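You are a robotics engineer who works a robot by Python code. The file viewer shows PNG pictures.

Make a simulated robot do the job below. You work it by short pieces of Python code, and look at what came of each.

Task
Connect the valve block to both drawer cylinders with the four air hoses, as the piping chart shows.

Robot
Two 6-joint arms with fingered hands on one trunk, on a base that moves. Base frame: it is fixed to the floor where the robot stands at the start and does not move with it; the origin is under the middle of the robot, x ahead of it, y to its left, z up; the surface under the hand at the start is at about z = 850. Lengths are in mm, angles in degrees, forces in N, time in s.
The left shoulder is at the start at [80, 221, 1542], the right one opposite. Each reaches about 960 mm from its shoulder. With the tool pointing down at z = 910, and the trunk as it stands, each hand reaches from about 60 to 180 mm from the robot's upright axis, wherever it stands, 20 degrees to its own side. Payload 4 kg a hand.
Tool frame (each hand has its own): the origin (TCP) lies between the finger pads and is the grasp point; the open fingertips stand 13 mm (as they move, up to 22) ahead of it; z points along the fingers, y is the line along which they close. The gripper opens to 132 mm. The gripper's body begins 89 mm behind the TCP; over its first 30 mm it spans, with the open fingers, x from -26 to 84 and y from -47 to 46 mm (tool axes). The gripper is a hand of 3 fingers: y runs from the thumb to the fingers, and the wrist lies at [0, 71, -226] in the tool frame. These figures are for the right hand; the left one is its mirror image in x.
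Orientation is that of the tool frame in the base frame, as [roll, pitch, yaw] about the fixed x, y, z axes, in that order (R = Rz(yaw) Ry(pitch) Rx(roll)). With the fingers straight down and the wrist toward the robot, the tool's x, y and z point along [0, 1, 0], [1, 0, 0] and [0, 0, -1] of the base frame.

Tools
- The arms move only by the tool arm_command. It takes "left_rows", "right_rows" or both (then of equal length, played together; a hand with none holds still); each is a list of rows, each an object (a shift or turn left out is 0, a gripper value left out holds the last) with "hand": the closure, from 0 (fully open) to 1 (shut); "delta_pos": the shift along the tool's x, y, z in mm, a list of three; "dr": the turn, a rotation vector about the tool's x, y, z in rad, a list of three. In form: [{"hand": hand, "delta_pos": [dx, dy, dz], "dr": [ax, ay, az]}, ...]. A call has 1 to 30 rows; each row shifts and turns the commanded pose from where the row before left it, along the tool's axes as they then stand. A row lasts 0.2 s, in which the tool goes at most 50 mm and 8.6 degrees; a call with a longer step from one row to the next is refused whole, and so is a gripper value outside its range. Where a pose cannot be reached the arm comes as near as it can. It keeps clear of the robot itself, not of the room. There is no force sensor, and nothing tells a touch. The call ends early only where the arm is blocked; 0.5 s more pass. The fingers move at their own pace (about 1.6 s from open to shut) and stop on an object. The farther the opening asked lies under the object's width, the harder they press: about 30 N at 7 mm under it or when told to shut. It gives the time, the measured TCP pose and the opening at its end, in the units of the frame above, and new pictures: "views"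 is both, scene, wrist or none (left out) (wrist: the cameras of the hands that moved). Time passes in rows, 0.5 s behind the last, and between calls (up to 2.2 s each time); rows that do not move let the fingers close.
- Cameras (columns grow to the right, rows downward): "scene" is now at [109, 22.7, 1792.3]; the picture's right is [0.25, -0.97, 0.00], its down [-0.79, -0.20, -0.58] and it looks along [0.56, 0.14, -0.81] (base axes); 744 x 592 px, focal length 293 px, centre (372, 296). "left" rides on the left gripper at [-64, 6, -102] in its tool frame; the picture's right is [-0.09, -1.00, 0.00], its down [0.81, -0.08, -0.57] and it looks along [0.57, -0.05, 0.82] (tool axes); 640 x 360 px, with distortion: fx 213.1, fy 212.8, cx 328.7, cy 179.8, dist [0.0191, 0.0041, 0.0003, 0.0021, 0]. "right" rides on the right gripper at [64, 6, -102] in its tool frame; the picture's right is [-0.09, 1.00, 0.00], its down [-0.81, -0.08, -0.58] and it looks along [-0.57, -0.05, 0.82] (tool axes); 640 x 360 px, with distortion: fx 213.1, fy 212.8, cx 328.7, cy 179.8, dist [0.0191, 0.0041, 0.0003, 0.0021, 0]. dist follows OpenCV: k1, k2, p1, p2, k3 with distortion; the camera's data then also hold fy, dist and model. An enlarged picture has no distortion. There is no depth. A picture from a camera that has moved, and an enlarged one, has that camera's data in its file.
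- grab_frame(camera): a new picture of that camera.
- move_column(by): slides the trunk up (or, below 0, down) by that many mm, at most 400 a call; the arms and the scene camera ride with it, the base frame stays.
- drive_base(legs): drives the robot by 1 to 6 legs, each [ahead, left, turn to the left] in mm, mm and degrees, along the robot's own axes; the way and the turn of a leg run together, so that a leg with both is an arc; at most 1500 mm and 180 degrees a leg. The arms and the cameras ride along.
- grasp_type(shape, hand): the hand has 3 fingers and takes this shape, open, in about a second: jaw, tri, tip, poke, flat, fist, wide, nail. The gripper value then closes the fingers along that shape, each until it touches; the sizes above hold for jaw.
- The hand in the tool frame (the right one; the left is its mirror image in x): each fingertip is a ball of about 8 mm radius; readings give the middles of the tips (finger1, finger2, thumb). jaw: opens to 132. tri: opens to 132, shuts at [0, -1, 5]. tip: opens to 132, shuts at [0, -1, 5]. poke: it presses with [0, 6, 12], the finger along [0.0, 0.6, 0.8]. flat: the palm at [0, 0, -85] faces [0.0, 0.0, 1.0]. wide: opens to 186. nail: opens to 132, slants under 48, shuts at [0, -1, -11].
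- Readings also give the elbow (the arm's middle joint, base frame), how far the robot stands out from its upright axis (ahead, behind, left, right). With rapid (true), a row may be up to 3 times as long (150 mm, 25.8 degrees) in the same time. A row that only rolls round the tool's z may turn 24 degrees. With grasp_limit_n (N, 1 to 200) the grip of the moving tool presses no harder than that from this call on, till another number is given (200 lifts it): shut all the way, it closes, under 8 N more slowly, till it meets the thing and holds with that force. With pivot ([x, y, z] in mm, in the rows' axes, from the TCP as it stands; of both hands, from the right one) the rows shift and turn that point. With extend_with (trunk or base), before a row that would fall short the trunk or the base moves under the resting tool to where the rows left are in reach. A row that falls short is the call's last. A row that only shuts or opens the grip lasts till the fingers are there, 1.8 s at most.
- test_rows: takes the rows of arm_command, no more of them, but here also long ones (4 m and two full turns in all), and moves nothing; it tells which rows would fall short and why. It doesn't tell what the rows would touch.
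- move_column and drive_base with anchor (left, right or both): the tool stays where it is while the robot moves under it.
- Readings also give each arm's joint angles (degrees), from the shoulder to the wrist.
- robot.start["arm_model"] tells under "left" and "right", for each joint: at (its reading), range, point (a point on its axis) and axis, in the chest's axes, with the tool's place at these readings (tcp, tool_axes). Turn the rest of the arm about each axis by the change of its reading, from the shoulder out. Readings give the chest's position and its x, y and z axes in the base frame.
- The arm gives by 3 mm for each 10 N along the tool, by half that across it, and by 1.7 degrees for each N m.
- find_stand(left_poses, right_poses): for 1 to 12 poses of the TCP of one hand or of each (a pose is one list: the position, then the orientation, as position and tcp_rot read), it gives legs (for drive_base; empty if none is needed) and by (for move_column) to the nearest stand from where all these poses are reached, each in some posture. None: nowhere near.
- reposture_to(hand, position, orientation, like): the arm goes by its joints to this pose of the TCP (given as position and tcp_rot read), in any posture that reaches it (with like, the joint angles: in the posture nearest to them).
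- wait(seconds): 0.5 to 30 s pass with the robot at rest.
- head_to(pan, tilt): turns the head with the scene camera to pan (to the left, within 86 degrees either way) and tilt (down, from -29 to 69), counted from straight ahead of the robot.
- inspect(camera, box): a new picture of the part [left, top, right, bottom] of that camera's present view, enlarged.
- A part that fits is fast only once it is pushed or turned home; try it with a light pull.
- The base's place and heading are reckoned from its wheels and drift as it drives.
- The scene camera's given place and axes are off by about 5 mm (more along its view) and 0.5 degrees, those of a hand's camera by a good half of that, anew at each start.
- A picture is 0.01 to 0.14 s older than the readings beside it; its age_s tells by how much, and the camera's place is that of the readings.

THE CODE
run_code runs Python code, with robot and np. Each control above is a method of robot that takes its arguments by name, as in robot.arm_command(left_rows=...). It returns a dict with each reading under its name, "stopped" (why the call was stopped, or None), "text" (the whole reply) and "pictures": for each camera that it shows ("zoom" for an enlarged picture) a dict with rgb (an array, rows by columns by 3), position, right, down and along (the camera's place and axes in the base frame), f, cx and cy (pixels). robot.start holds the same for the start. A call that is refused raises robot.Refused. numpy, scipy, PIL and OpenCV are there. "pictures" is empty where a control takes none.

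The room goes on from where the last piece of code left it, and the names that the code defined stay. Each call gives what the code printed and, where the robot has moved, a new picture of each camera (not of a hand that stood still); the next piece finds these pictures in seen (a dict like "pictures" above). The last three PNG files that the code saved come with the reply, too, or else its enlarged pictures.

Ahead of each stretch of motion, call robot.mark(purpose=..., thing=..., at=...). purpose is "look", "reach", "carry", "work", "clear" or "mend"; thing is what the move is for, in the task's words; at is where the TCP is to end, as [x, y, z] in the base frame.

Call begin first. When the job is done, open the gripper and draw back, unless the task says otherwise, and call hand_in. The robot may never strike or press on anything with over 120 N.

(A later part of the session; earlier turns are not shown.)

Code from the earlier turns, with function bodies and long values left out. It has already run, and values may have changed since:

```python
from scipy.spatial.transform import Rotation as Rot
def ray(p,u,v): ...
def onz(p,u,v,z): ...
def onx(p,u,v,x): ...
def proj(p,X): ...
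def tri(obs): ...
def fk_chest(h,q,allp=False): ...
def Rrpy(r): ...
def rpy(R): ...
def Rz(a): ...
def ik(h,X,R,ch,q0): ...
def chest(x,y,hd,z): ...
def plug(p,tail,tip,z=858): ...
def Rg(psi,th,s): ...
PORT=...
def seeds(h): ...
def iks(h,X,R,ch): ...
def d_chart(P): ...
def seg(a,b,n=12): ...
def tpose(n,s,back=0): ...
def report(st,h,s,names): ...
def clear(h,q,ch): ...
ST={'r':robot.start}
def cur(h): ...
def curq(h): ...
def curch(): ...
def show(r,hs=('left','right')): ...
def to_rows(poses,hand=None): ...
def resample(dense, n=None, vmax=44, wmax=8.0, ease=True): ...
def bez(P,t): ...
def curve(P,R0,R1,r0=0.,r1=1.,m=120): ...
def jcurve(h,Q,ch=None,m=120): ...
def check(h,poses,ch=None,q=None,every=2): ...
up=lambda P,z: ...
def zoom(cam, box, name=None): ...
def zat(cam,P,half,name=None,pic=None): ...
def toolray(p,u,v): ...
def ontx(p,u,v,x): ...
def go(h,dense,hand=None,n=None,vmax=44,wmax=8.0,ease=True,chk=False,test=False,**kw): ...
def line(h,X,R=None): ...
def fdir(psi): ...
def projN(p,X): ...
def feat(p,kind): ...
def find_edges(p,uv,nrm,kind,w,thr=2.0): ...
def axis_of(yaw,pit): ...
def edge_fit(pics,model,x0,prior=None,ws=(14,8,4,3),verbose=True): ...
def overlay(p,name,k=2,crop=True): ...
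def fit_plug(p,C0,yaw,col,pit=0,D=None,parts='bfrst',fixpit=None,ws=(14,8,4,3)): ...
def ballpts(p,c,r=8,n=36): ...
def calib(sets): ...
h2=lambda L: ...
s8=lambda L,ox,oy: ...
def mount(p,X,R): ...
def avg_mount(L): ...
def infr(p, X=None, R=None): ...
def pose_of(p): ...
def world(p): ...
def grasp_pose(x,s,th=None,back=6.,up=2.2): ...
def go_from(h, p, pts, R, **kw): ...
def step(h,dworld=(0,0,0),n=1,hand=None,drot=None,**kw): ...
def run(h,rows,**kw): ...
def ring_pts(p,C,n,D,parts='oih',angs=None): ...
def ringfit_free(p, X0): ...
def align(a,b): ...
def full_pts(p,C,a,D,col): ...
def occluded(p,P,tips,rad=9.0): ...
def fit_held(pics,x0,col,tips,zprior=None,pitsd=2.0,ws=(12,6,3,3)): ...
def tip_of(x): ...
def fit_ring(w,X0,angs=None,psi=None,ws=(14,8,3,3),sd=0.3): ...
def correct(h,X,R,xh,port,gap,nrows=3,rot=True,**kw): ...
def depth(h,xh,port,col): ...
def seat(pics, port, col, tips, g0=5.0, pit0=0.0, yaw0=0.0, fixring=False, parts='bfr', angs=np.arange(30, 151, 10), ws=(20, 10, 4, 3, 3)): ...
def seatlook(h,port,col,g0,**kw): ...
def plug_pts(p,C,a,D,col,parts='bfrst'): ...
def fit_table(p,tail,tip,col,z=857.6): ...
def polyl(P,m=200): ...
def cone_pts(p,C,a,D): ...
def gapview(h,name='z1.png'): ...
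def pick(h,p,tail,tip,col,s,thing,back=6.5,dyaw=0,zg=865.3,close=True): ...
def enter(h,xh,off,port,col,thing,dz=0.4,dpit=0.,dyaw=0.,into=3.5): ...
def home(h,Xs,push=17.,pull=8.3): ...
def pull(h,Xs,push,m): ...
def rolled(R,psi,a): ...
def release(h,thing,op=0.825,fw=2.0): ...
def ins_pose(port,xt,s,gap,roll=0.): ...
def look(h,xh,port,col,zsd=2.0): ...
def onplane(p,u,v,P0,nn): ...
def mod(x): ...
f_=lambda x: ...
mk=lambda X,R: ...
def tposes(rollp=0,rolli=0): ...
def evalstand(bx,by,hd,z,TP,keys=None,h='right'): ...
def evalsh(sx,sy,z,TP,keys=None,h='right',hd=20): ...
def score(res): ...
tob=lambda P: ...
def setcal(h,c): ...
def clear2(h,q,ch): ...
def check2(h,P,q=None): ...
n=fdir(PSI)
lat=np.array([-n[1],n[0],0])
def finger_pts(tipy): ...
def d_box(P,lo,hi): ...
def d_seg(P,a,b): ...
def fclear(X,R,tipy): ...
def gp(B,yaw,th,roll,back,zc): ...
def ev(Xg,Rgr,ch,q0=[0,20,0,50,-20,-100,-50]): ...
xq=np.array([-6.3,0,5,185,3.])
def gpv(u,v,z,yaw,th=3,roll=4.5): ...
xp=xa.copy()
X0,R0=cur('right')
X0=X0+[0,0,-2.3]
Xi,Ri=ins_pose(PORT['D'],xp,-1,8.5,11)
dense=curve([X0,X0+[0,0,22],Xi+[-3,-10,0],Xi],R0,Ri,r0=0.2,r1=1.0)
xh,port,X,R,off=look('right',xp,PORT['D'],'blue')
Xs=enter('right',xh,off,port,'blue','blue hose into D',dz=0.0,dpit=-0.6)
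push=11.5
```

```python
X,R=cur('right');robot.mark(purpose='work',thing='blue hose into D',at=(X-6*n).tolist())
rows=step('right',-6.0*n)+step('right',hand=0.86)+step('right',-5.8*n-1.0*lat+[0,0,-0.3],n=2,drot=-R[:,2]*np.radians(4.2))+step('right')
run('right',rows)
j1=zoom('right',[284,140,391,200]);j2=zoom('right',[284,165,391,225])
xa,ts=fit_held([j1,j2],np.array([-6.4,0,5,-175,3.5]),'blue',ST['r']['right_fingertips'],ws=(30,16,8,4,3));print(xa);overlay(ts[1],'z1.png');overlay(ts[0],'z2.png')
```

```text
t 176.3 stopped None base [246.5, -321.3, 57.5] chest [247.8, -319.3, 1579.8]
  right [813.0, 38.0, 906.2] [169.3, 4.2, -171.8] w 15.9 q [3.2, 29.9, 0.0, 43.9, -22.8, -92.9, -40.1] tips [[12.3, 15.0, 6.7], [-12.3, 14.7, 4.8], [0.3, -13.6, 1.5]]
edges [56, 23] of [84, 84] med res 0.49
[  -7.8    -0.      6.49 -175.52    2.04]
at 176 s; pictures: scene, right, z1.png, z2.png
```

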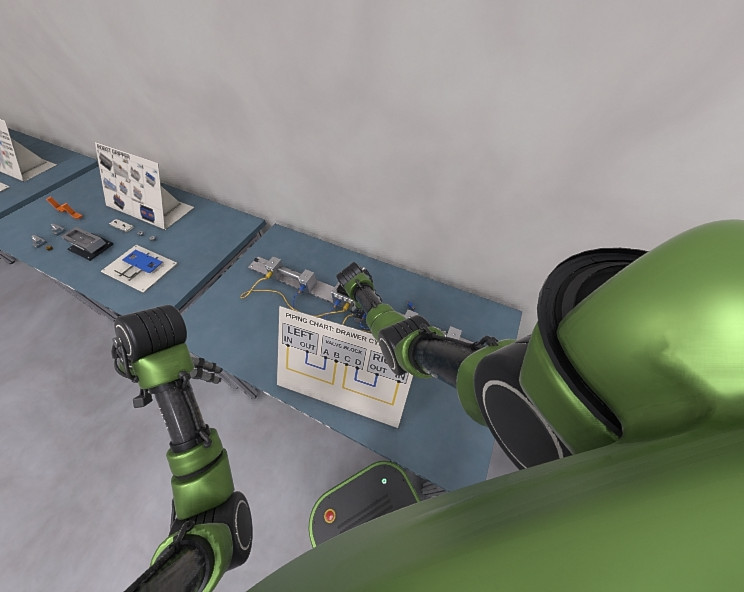

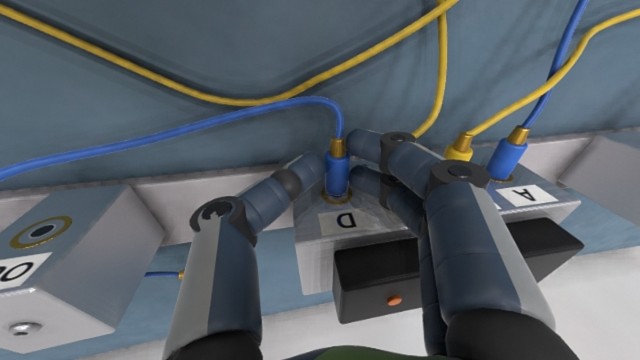

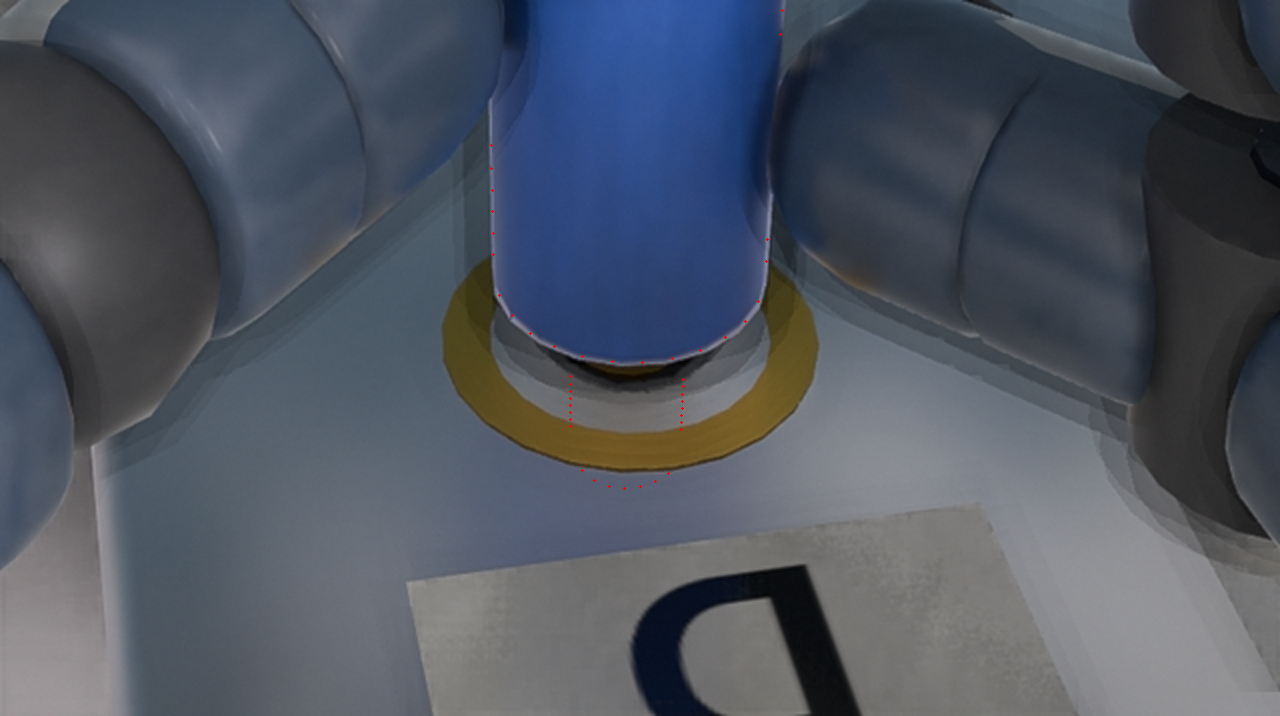

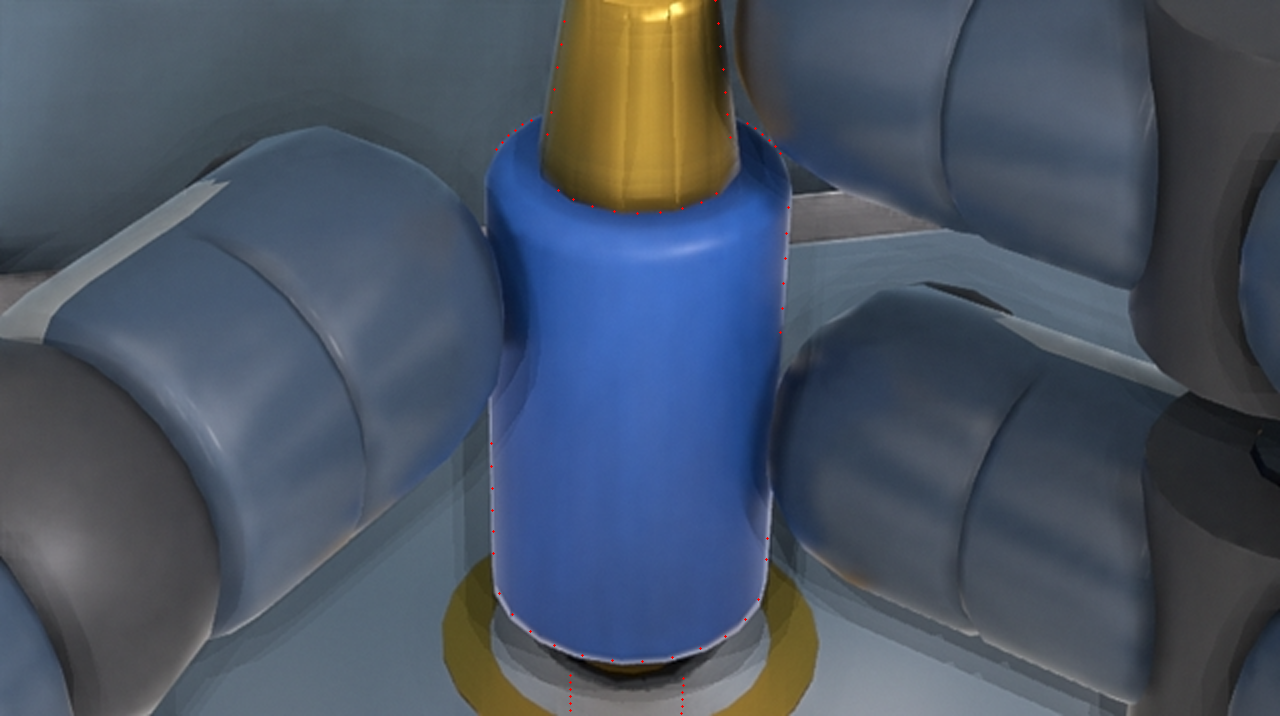

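```python
run('right',step('right',0.7*n+[0,0,-0.9])+step('right',hand=1.0)+step('right',[0,0,0.6]))
p=gapview('right','z2.png');Xs=pose_of(p)[0]
robot.mark(purpose='work',thing='blue hose into D',at=(Xs+4.5*n).tolist())
push=11.
m=home('right',Xs,push)
```

```text
t 177.4 stopped None base [246.5, -321.3, 57.5] chest [247.8, -319.5, 1579.8]
  right [812.9, 38.1, 906.0] [169.2, 4.3, -172.1] w 10.9 q [3.1, 30.0, 0.0, 43.7, -22.7, -92.8, -40.0] tips [[12.2, 10.6, 5.0], [-11.6, 11.9, 4.1], [-0.5, -10.5, 2.3]]
t 178.9 stopped None base [246.4, -321.3, 57.5] chest [245.5, -318.8, 1580.5]
  right [817.1, 39.6, 905.5] [169.5, 3.8, -171.9] w 11.0 q [3.8, 31.7, 0.0, 40.6, -22.7, -91.6, -40.4] tips [[12.2, 10.6, 5.0], [-12.4, 12.9, 4.4], [-0.5, -10.5, 2.3]]
moved 4.593520673329174 of 11.0
at 179 s; pictures: scene, right, z2.png, z1.png
```

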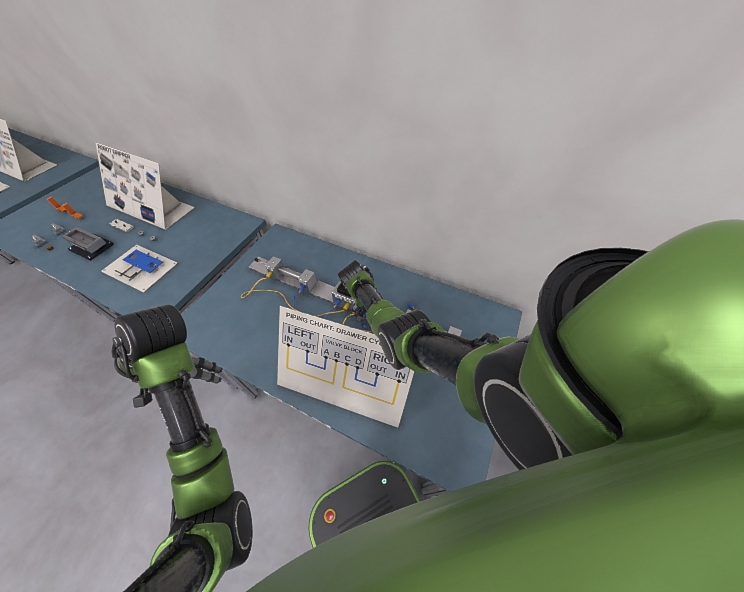

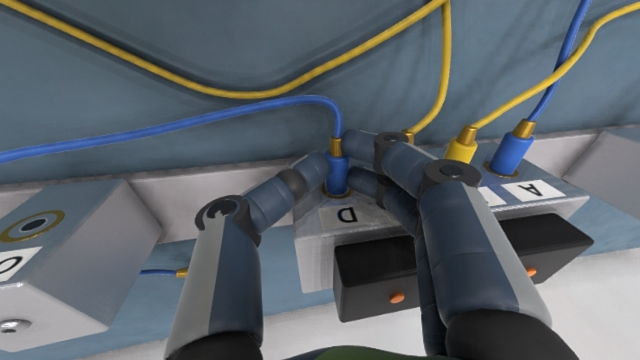

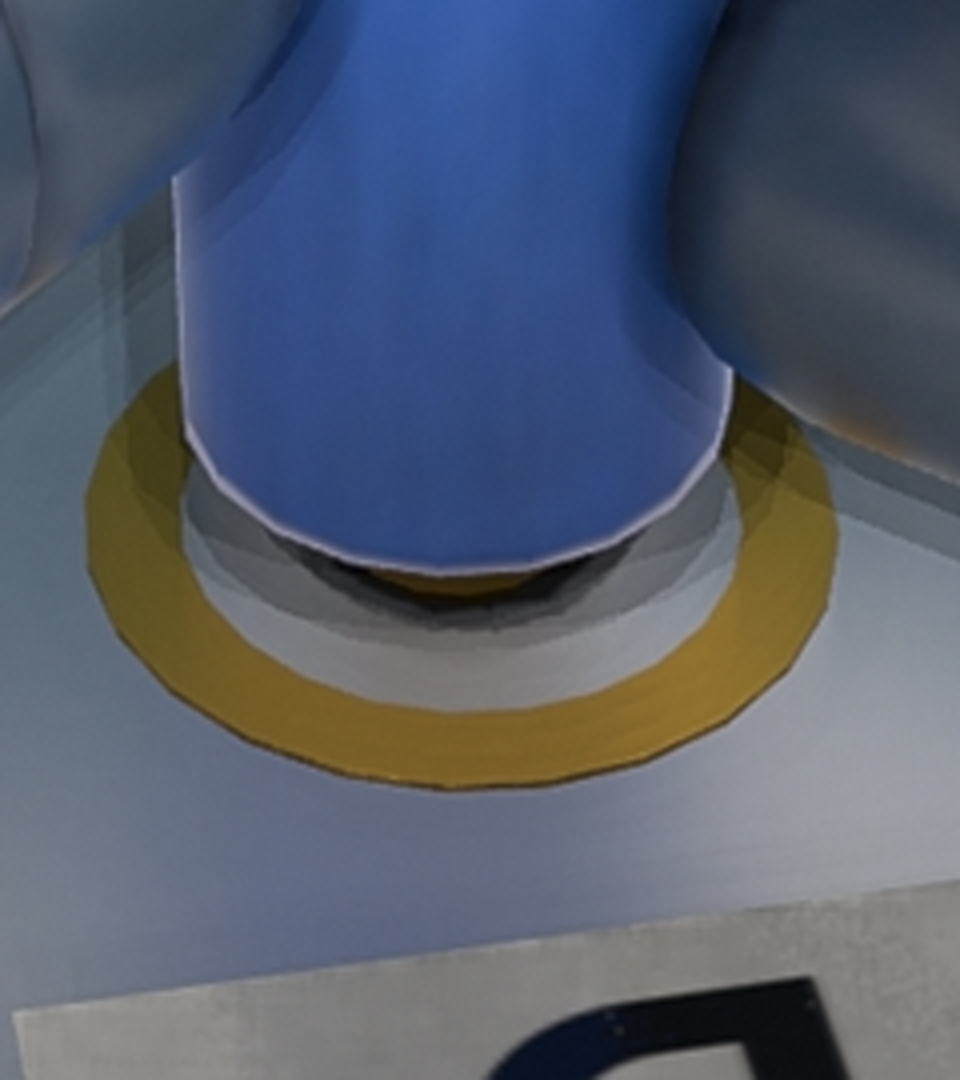

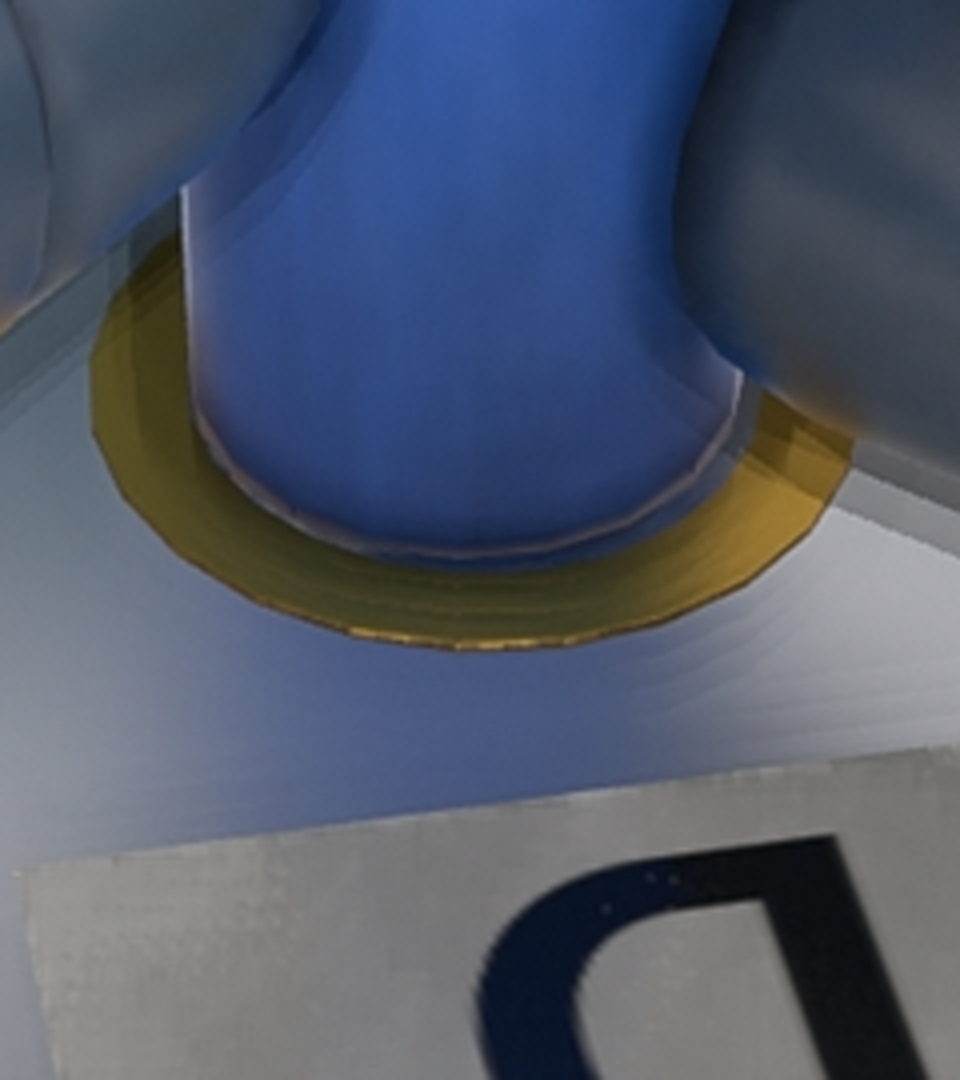

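```python
pull('right',Xs,push,m)
zs=zoom('scene',[365,275,465,355],'s.png')
```

```text
t 180.0 stopped None base [246.7, -321.3, 57.5] chest [250.0, -320.2, 1579.2]
  right [817.3, 38.3, 906.0] [169.2, 4.2, -172.1] w 10.9 q [3.5, 30.5, 0.0, 42.9, -22.8, -92.4, -40.1] tips [[12.2, 10.6, 5.0], [-11.5, 13.0, 4.6], [-0.5, -10.5, 2.3]]
now at 3.7381618282256968 commanded 2.5935206733291736
at 180 s; pictures: scene, z1.png, s.png
```

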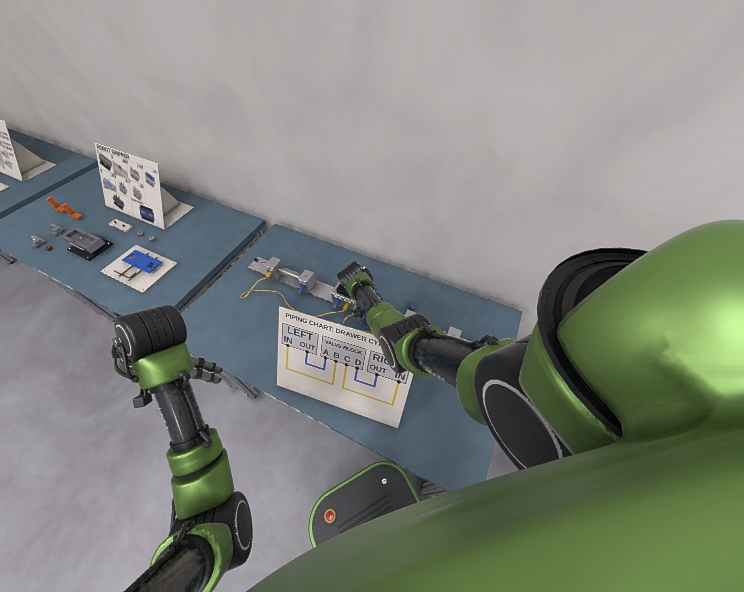

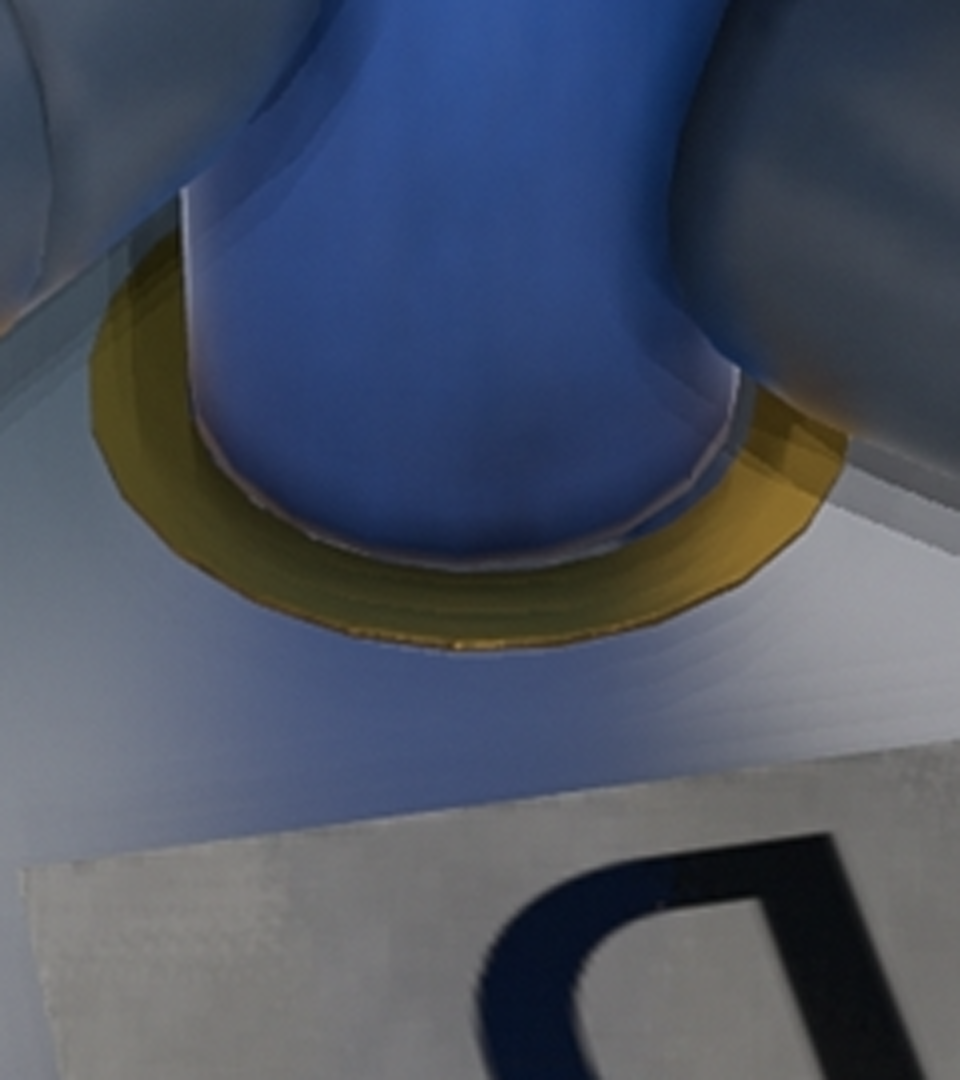

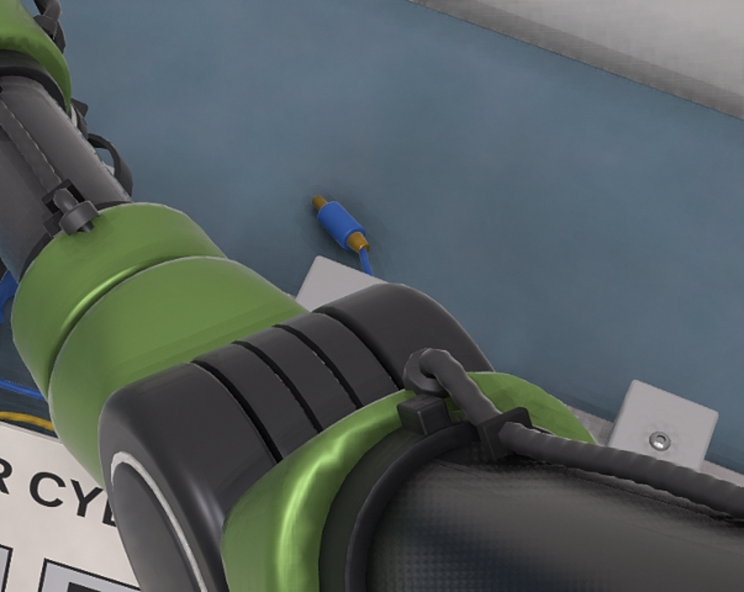

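```python
b3=plug(zs,(364,251),(315,196),859);print(b3)
PORT['ROUT']=PORT['D']-160*lat;PORT['RIN']=PORT['D']-320*lat;PORT['C']=PORT['D']+40*lat
sc=onz(zs,659,440,937);print('RIN screw scene',sc,'hand',PORT['RIN']+27.5*n)
dsc=PORT['RIN']+27.5*n-sc;dsc[2]=0
B3=np.r_[b3[0]+dsc,b3[1],0];print(B3)
bx,by,hd=ST['r']['robot x, y, heading']
for z in (1580,1565,1550):
    ch=chest(bx,by,hd,z)
    print(z,[ev(*gp(B3,B3[3],th,rl,7,856),ch,[20,25,0,43,-41,-44,-90]) for th,rl in ((4,0),(4,2),(6,0))])
    for roll in (45,50,55): print('     ROUT roll',roll,ev(*ins_pose(PORT['ROUT'],xq,-1,12,roll),ch,[40,-10,0,85,10,-70,-85]),'|',ev(*ins_pose(PORT['ROUT'],xq,-1,-20,roll),ch,[40,-10,0,85,10,-70,-85]),fclear(*ins_pose(PORT['ROUT'],xq,-1,-13.4,roll),19))
print(fclear(*gp(B3,B3[3],4,0,7,856),19))
```

```text
(array([978.31, -70.2 , 859.  ]), np.float64(62.8572561922257), np.float64(42.89552858152498))
RIN screw scene [ 888.   -267.38  937.  ] hand [ 885.28 -275.17  901.57]
[975.59 -77.99 859.    62.86   0.  ]
1580 ['q4 12 q6 -43 e1 c 81,74', 'q4 12 q6 -42 e2 c 85,78', 'q4 24 q6 -45 e0 c 56,50']
     ROUT roll 45 q4 85 q6 -74 e0 c 18,27 | q4 80 q6 -74 e0 c 26,37 {'plate': 22, 'rout': 1}
     ROUT roll 50 q4 83 q6 -71 e0 c 31,38 | q4 78 q6 -71 e0 c 37,48 {'plate': 20, 'rout': 1}
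     ROUT roll 55 q4 81 q6 -68 e0 c 43,51 | q4 76 q6 -68 e0 c 48,59 {'plate': 17, 'rout': 1}
1565 ['q4 30 q6 -50 e0 c 41,34', 'q4 29 q6 -49 e0 c 47,40', 'q4 35 q6 -49 e0 c 30,24']
     ROUT roll 45 q4 88 q6 -77 e0 c 18,27 | q4 83 q6 -76 e0 c 25,36 {'plate': 22, 'rout': 1}
     ROUT roll 50 q4 87 q6 -74 e0 c 31,38 | q4 81 q6 -74 e0 c 37,47 {'plate': 20, 'rout': 1}
     ROUT roll 55 q4 85 q6 -71 e0 c 44,51 | q4 79 q6 -71 e0 c 49,59 {'plate': 17, 'rout': 1}
1550 ['q4 39 q6 -53 e0 c 21,13', 'q4 38 q6 -53 e0 c 26,17', 'q4 42 q6 -53 e0 c 12,5']
     ROUT roll 45 q4 91 q6 -79 e0 c 17,27 | q4 86 q6 -79 e0 c 25,35 {'plate': 22, 'rout': 1}
     ROUT roll 50 q4 90 q6 -76 e0 c 31,38 | q4 85 q6 -76 e0 c 37,47 {'plate': 20, 'rout': 1}
     ROUT roll 55 q4 88 q6 -74 e0 c 44,52 | q4 83 q6 -74 e0 c 49,59 {'plate': 17, 'rout': 1}
{'plate': 12, 'rout': 17}
at 180 s; pictures: none, as the robot has not moved
```

```python
Xg,Rgr=gp(B3,B3[3],5,1,7,859);Xh=Xg+[0,0,46]
X0,R0=cur('right');X0=X0+0.8*n
def pathb3(X0,R0): return curve([X0,X0+[-4,-6,62],[845,-25,1012],[945,-72,1000],Xh+[0,0,25],Xh],R0,Rgr,r0=0.15,r1=0.85)
dense=pathb3(X0,R0);P=resample(dense,vmax=36);q=curq('right');ch=curch()
for X_,R_ in P:
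    q,e=ik('right',X_,R_,ch,q);print(X_.round(),q.round(),round(e,1),clear('right',q,ch)[:2],clear2('right',q,ch)[0],fclear(X_,R_,20))
rows=to_rows(P+[(Xg+[0,0,-3],Rgr)]);print(robot.test_rows(right_rows=rows)['text'])
```

```text
[818.  38. 906.] [  3.  32.   0.  40. -23. -92. -39.] 0.0 ('fore', 40) 38 {'Cbody': 5, 'Ccone': 9, 'Chose': 11, 'valve': 1, 'sol': 7}
[817.  37. 918.] [  3.  30.   0.  46. -23. -95. -41.] 0.0 ('fore', 41) 38 {'Cbody': 13, 'Ccone': 17, 'Chose': 18, 'valve': 2, 'sol': 8}
[818.  32. 943.] [   4.   27.    0.   55.  -23. -100.  -44.] 0.0 ('fore', 45) 40 {'valve': 5, 'sol': 7}
[822.  18. 974.] [   5.   24.    0.   65.  -25. -106.  -49.] 0.0 ('fore', 52) 45 {'sol': 8}
[833.  -2. 994.] [   6.   22.    0.   72.  -29. -106.  -60.] 0.0 ('fore', 54) 48 {}
[ 853.  -23. 1005.] [   9.   20.    0.   76.  -32. -103.  -71.] 0.0 ('fore', 55) 48 {}
[ 882.  -42. 1007.] [ 12.  20.   0.  76. -34. -97. -80.] 0.0 ('fore', 54) 48 {}
[ 912.  -57. 1003.] [ 15.  22.   0.  73. -35. -91. -87.] 0.0 ('fore', 54) 47 {}
[940. -70. 991.] [ 18.  23.   0.  69. -36. -82. -94.] 0.0 ('fore', 53) 45 {}
[957. -78. 970.] [ 20.  24.   0.  64. -36. -74. -99.] 0.0 ('fore', 49) 41 {}
[966. -82. 945.] [  21.   24.    0.   59.  -37.  -65. -103.] 0.0 ('fore', 43) 36 {}
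[972. -84. 921.] [  21.   26.    0.   52.  -38.  -60. -101.] 0.0 ('fore', 41) 35 {'rout': 24}
[972. -85. 909.] [ 22.  27.   0.  48. -39. -57. -99.] 0.0 ('fore', 42) 35 {'rout': 21}
every row is in reach
right fingertips at the last pose, as now bent (base frame): [[956.0, -89.0, 855.0], [965.0, -67.0, 857.0], [981.0, -88.0, 858.0]]
at 180 s; pictures: scene
```

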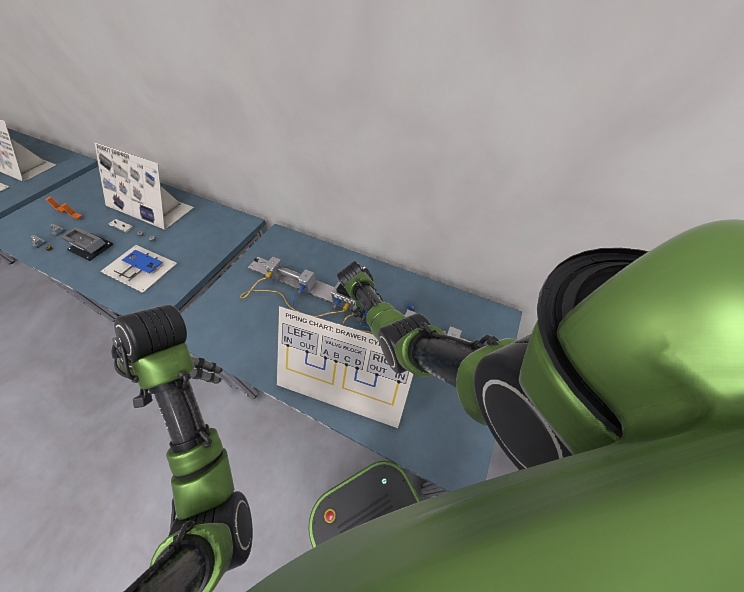

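```python
release('right','blue hose at D',op=0.82,fw=1.2)
pg=gapview('right','z1.png')
X0,R0=cur('right')
robot.mark(purpose='reach',thing='blue hose, plug for RIGHT OUT',at=Xg.tolist())
dense=curve([X0,X0+[-11,-4,64],[842,-25,1014],[945,-72,1000],Xh+[0,0,25],Xh],R0,Rgr,r0=0.15,r1=0.85)
r=go('right',dense,vmax=36)
ph=zoom('right',[283,102,390,170],'z2.png')
```

```text
t 181.3 stopped None base [246.4, -321.3, 57.5] chest [248.9, -320.0, 1580.0]
  right [817.4, 38.1, 905.8] [169.3, 4.2, -171.9] w 24.9 q [3.6, 30.6, 0.0, 42.7, -22.9, -92.3, -40.2] tips [[11.8, 20.2, 4.7], [-11.9, 20.7, 5.0], [-0.1, -20.5, 4.2]]
t 184.2 stopped None base [246.5, -321.3, 57.5] chest [248.3, -320.3, 1579.7]
  right [972.3, -82.5, 911.1] [178.8, 4.8, -117.2] w 24.8 q [22.1, 26.8, 0.0, 48.4, -38.5, -57.5, -99.8] tips [[11.8, 20.2, 4.7], [-11.9, 20.7, 5.0], [-0.1, -20.5, 4.2]]
at 184 s; pictures: scene, right, z1.png, z2.png
```

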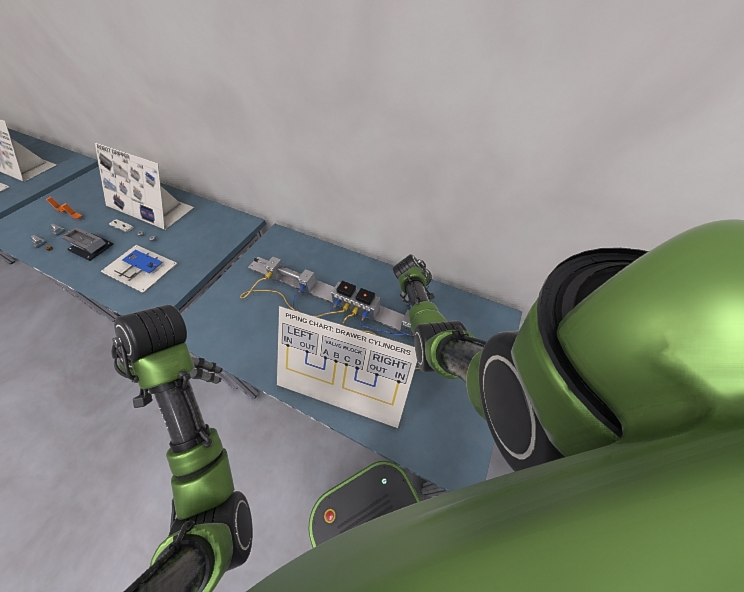

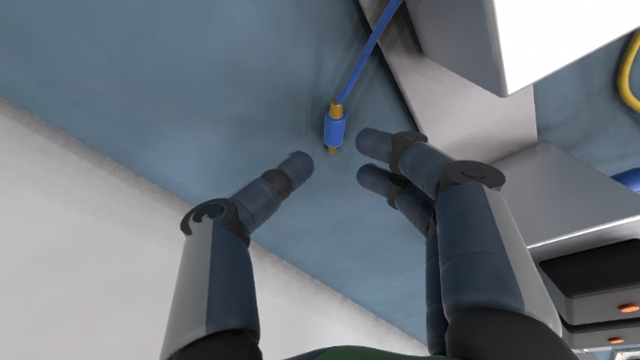

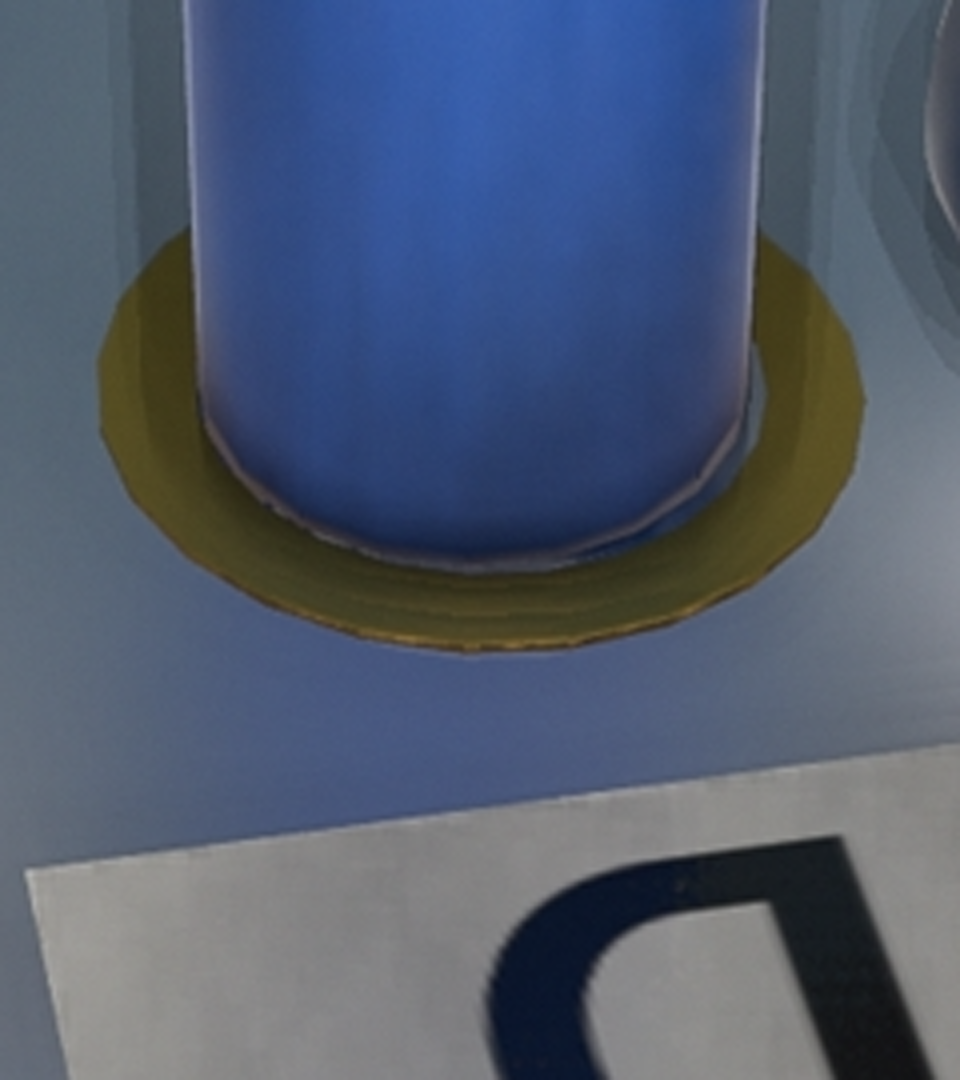

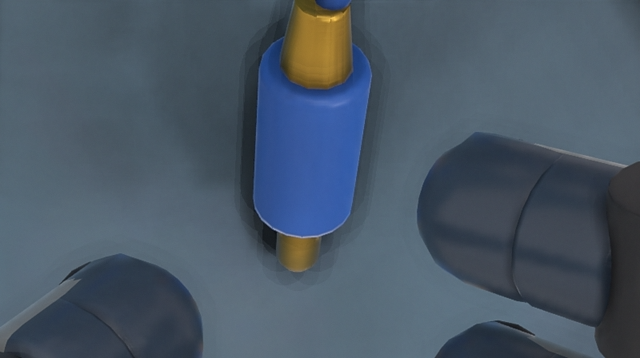

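```python
ph=zoom('right',[283,95,390,160]);w=world(ph);X,R=pose_of(ph)
c=R.T@(B3[:3]+[0,0,3]-X);a=R.T@axis_of(57,-16)
x,ts=fit_held([ph],np.r_[c,np.degrees(np.arctan2(a[1],a[0])),np.degrees(np.arcsin(a[2]))],'blue',ST['r']['right_fingertips'],pitsd=8,ws=(40,24,14,8,4,3))
a=R@axis_of(x[3],x[4]);B3n=np.r_[X+R@x[:3],np.degrees(np.arctan2(a[1],a[0])),np.degrees(np.arcsin(a[2]))];print(B3n,X+R@tip_of(x));overlay(ts[0],'z1.png')
zs=zoom('scene',[335,270,455,366],'s.png')
```

```text
edges [102] of [102] med res 0.45
[971.13 -82.75 863.58  55.94 -18.36] [985.22 -61.9  855.23]
at 184 s; pictures: z1.png, s.png
```

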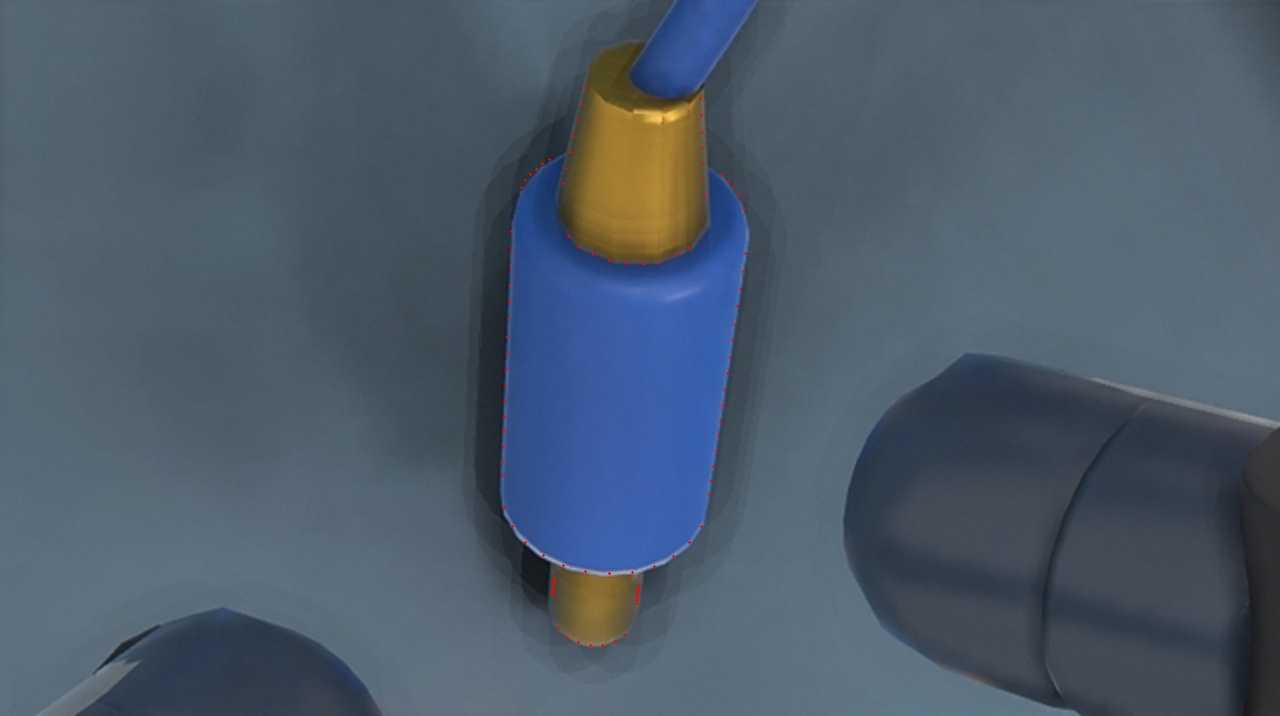

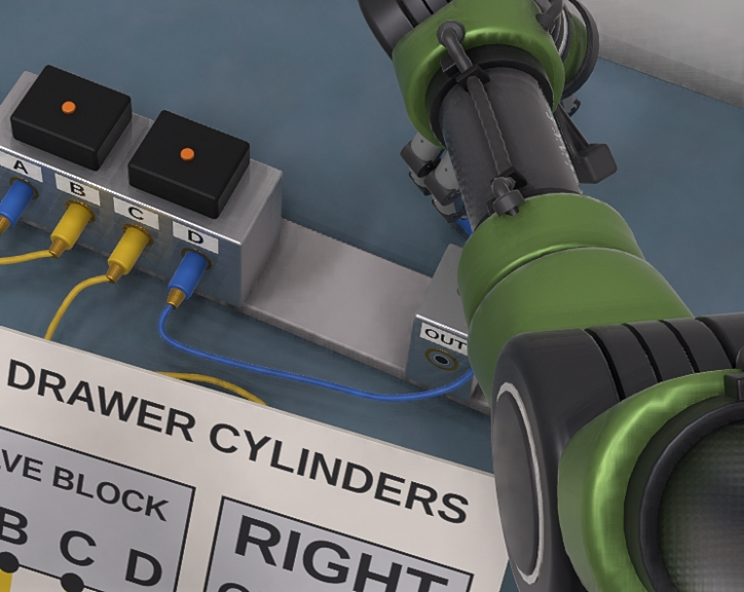

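```python
def gpt(B,p,back,dz=0,dyaw=0,roll=0):
    a=axis_of(B[3],B[4]);R=rolled(Rg(B[3]+dyaw,B[4]+p,-1),B[3],roll)
    return B[:3]-back*a+[0,0,dz]-R@np.array([0,0,4.4]),R
q0=[20,25,0,43,-41,-44,-90];X0,R0=cur('right')
Xg,Rgr=gpt(B3n,5,6.8,dyaw=3);print(Xg,Xg+Rgr@[0,71,-226])
for fw,dz in [(0,-70),(0,-80),(0,-90),(50,-20),(60,-10),(65,0),(70,0),(75,0)]:
    b=np.array([bx,by,0])+fw*fdir(hd);ch=chest(b[0],b[1],hd,1580+dz)
    print(fw,dz,'now',ev(X0,R0,ch,q0),'| hover',ev(Xg+[0,0,42],Rgr,ch,q0),'| grip',ev(Xg,Rgr,ch,q0),'| ROUT55',ev(*ins_pose(PORT['ROUT'],xq,-1,12,55),ch,[40,-10,0,85,10,-70,-85]))
for f in (0.3,0.45,0.6):
    Rm=Rot.from_rotvec(f*Rot.from_matrix(Rgr@R0.T).as_rotvec()).as_matrix()@R0
    print(f,[ev(X0,Rm,chest(bx,by,hd,1580+dz),q0) for dz in (0,-40,-80)])
```

```text
[968.04 -87.22 870.  ] [ 934.16   -5.86 1089.89]
0 -70 now q4 65 q6 -69 e0 c -8,-24 | hover q4 40 q6 -78 e0 c 35,27 | grip q4 12 q6 -65 e1 c 86,74 | ROUT55 q4 96 q6 -80 e0 c 44,53
0 -80 now q4 67 q6 -70 e0 c -13,-32 | hover q4 44 q6 -80 e0 c 22,14 | grip q4 24 q6 -70 e0 c 52,42 | ROUT55 q4 98 q6 -82 e0 c 45,53
0 -90 now q4 69 q6 -72 e0 c -17,-39 | hover q4 46 q6 -81 e0 c 10,3 | grip q4 31 q6 -73 e0 c 29,21 | ROUT55 q4 99 q6 -83 e0 c 45,54
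50 -20 now q4 67 q6 -63 e0 c 7,-2 | hover q4 46 q6 -75 e0 c 51,40 | grip q4 24 q6 -65 e0 c 81,69 | ROUT55 q4 91 q6 -73 e0 c 34,45
60 -10 now q4 67 q6 -62 e0 c 11,3 | hover q4 46 q6 -74 e0 c 55,44 | grip q4 25 q6 -64 e0 c 84,72 | ROUT55 q4 90 q6 -72 e0 c 32,42
65 0 now q4 66 q6 -61 e0 c 17,9 | hover q4 45 q6 -73 e0 c 65,52 | grip q4 18 q6 -61 e0 c 100,91 | ROUT55 q4 88 q6 -70 e0 c 31,41
70 0 now q4 67 q6 -61 e0 c 16,8 | hover q4 47 q6 -73 e0 c 60,48 | grip q4 25 q6 -63 e0 c 87,77 | ROUT55 q4 88 q6 -70 e0 c 29,40
75 0 now q4 68 q6 -61 e0 c 14,7 | hover q4 48 q6 -73 e0 c 57,45 | grip q4 29 q6 -64 e0 c 80,68 | ROUT55 q4 89 q6 -71 e0 c 28,39
0.3 ['q4 38 q6 -60 e0 c 66,59', 'q4 52 q6 -67 e0 c 28,15', 'q4 61 q6 -74 e0 c 4,-22']
0.45 ['q4 31 q6 -60 e0 c 82,75', 'q4 47 q6 -69 e0 c 39,24', 'q4 58 q6 -75 e0 c 6,-16']
0.6 ['q4 18 q6 -59 e0 c 110,104', 'q4 42 q6 -70 e0 c 51,36', 'q4 54 q6 -77 e0 c 8,-8']
at 184 s; pictures: none, as the robot has not moved
```

```python
Xg,Rgr=gpt(B3n,5.5,6.8,dyaw=3)
robot.mark(purpose='reach',thing='blue hose, plug for RIGHT OUT',at=Xg.tolist())
Rm=Rot.from_rotvec(0.45*Rot.from_matrix(Rgr@R0.T).as_rotvec()).as_matrix()@R0
Xm=Xg+[0,0,34]
print(ev(Xm,Rm,curch(),q0),ev(Xm,Rm,chest(bx+33,by+52,hd,1580),q0))
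r=go('right',curve([X0,Xm],R0,Rm),n=3)
r=robot.drive_base(legs=[[63,0,0]],anchor='right');show(r)
print(clear2('right',curq('right'),curch()))
ph=zoom('right',[283,105,390,175]);X,R=pose_of(ph)
c=R.T@(B3n[:3]-X);a=R.T@axis_of(B3n[3],B3n[4])
x,ts=fit_held([ph],np.r_[c,np.degrees(np.arctan2(a[1],a[0])),np.degrees(np.arcsin(a[2]))],'blue',ST['r']['right_fingertips'],pitsd=3,ws=(40,24,14,8,4,3))
a=R@axis_of(x[3],x[4]);B3m=np.r_[X+R@x[:3],np.degrees(np.arctan2(a[1],a[0])),np.degrees(np.arcsin(a[2]))];print(B3m,X+R@tip_of(x));overlay(ts[0],'z1.png')
```

```text
q4 31 q6 -60 e0 c 75,68 q4 57 q6 -66 e0 c 33,22
t 185.5 stopped None base [246.5, -321.3, 57.5] chest [248.2, -320.4, 1579.7]
  right [968.7, -88.3, 901.9] [179.3, -2.8, -118.7] w 24.8 q [20.5, 33.7, 0.0, 35.3, -42.8, -60.4, -96.3] tips [[11.8, 20.2, 4.7], [-11.9, 20.7, 5.0], [-0.1, -20.5, 4.2]]
t 187.6 stopped None base [278.0, -270.9, 57.3] chest [280.9, -267.7, 1579.7]
  left [359.0, 269.6, 1190.7] [-179.8, -3.8, 37.8] w 131.5 q [-8.8, 9.8, 0.0, 122.1, -42.6, -112.5, -122.9] tips [[-11.8, 74.1, 4.6], [12.5, 74.1, 5.0], [0.4, -74.9, 3.6]]
  right [966.0, -91.9, 903.1] [179.3, -2.8, -118.7] w 24.8 q [23.1, 19.3, 0.0, 58.6, -39.6, -65.6, -105.2] tips [[11.8, 20.2, 4.7], [-11.9, 20.7, 5.0], [-0.1, -20.5, 4.2]]
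(18, np.float64(-25.0))
edges [95] of [102] med res 0.24
[971.18 -84.33 863.92  55.64 -18.23] [985.39 -63.54 855.62]
at 188 s; pictures: scene, right, left, z1.png
```

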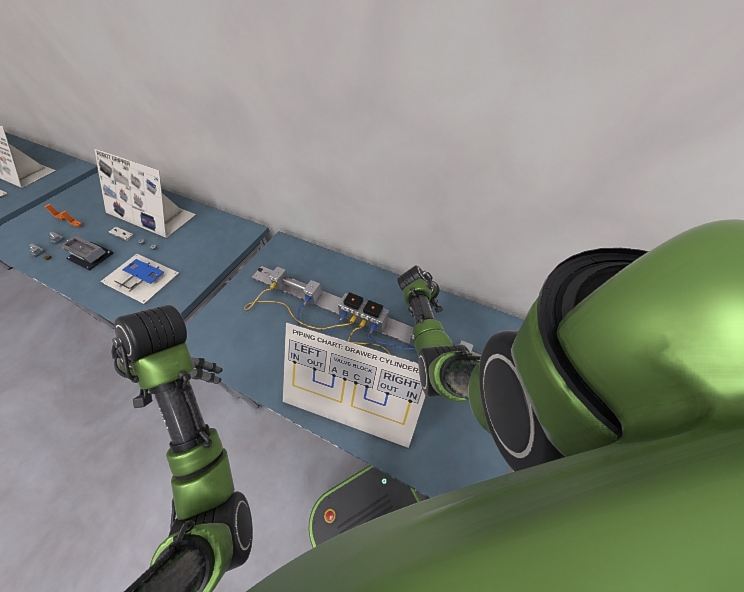

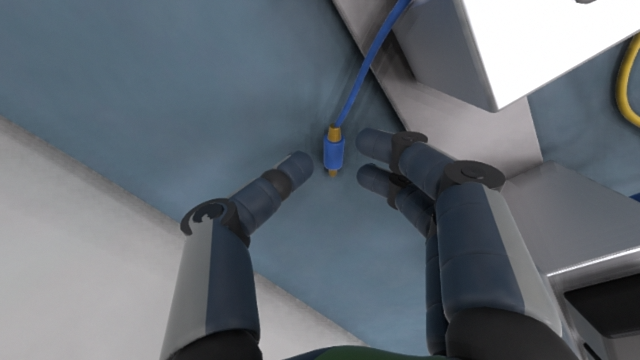

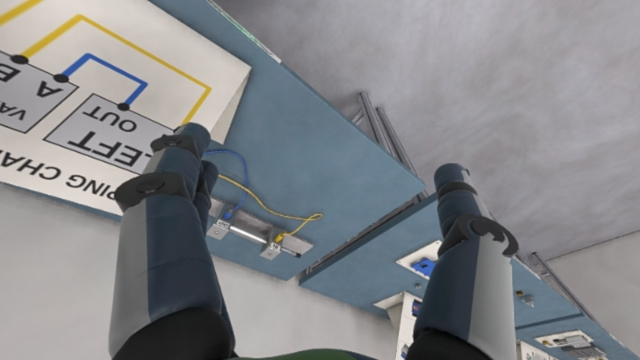

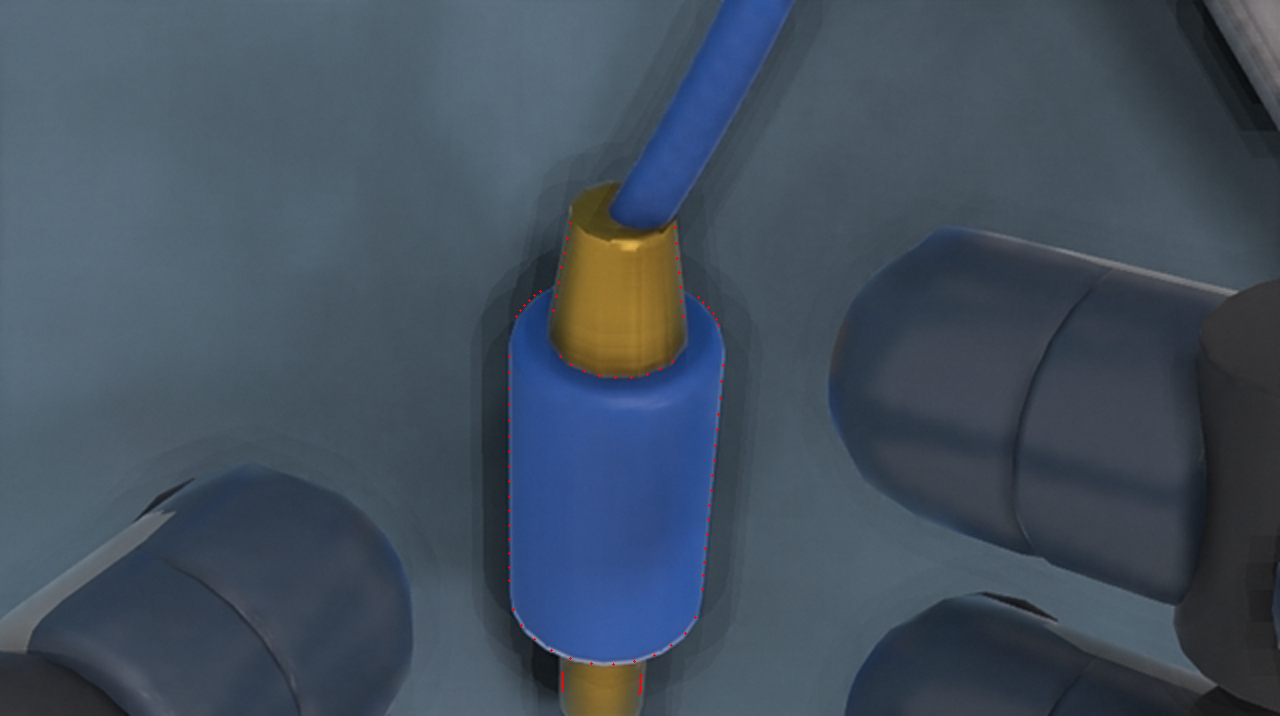

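```python
Xg,Rgr=gpt(B3m,4.5,6.7,dz=-0.6,dyaw=3.5);X0,R0=pose_of(ph)
print(ev(Xg,Rgr,curch(),q0))
dense=curve([X0,Xg+[0,0,18],Xg],R0,Rgr,r1=0.75);rows=to_rows(resample(dense,n=5))
t=robot.test_rows(right_rows=rows)['text'];print(t)
if 'every row' in t:
    robot.mark(purpose='reach',thing='blue hose, plug for RIGHT OUT',at=Xg.tolist())
    run('right',rows)
    j1=zoom('right',[284,140,391,200]);j2=zoom('right',[284,160,391,220])
    xa,ts=fit_held([j1,j2],np.array([-6.7,0,4.3,-176.5,4.5]),'blue',ST['r']['right_fingertips'],ws=(30,16,8,4,3));print(xa);overlay(ts[1],'z1.png');overlay(ts[0],'z2.png')
```

```text
q4 12 q6 -59 e2 c 111,104
every row is in reach
right fingertips at the last pose, as now bent (base frame): [[945.0, -88.0, 867.0], [957.0, -68.0, 861.0], [987.0, -99.0, 865.0]]
t 189.2 stopped None base [278.1, -270.8, 57.3] chest [282.2, -267.1, 1579.6]
  right [969.5, -88.3, 870.4] [-179.8, -13.7, -121.0] w 24.8 q [20.6, 42.0, 0.0, 11.3, -50.5, -59.5, -88.2] tips [[11.8, 20.2, 4.7], [-11.9, 20.7, 5.0], [-0.1, -20.5, 4.2]]
edges [89, 59] of [102, 102] med res 0.26
[  -4.93    0.23    5.86 -176.66    4.67]
at 189 s; pictures: scene, right, z1.png, z2.png
```

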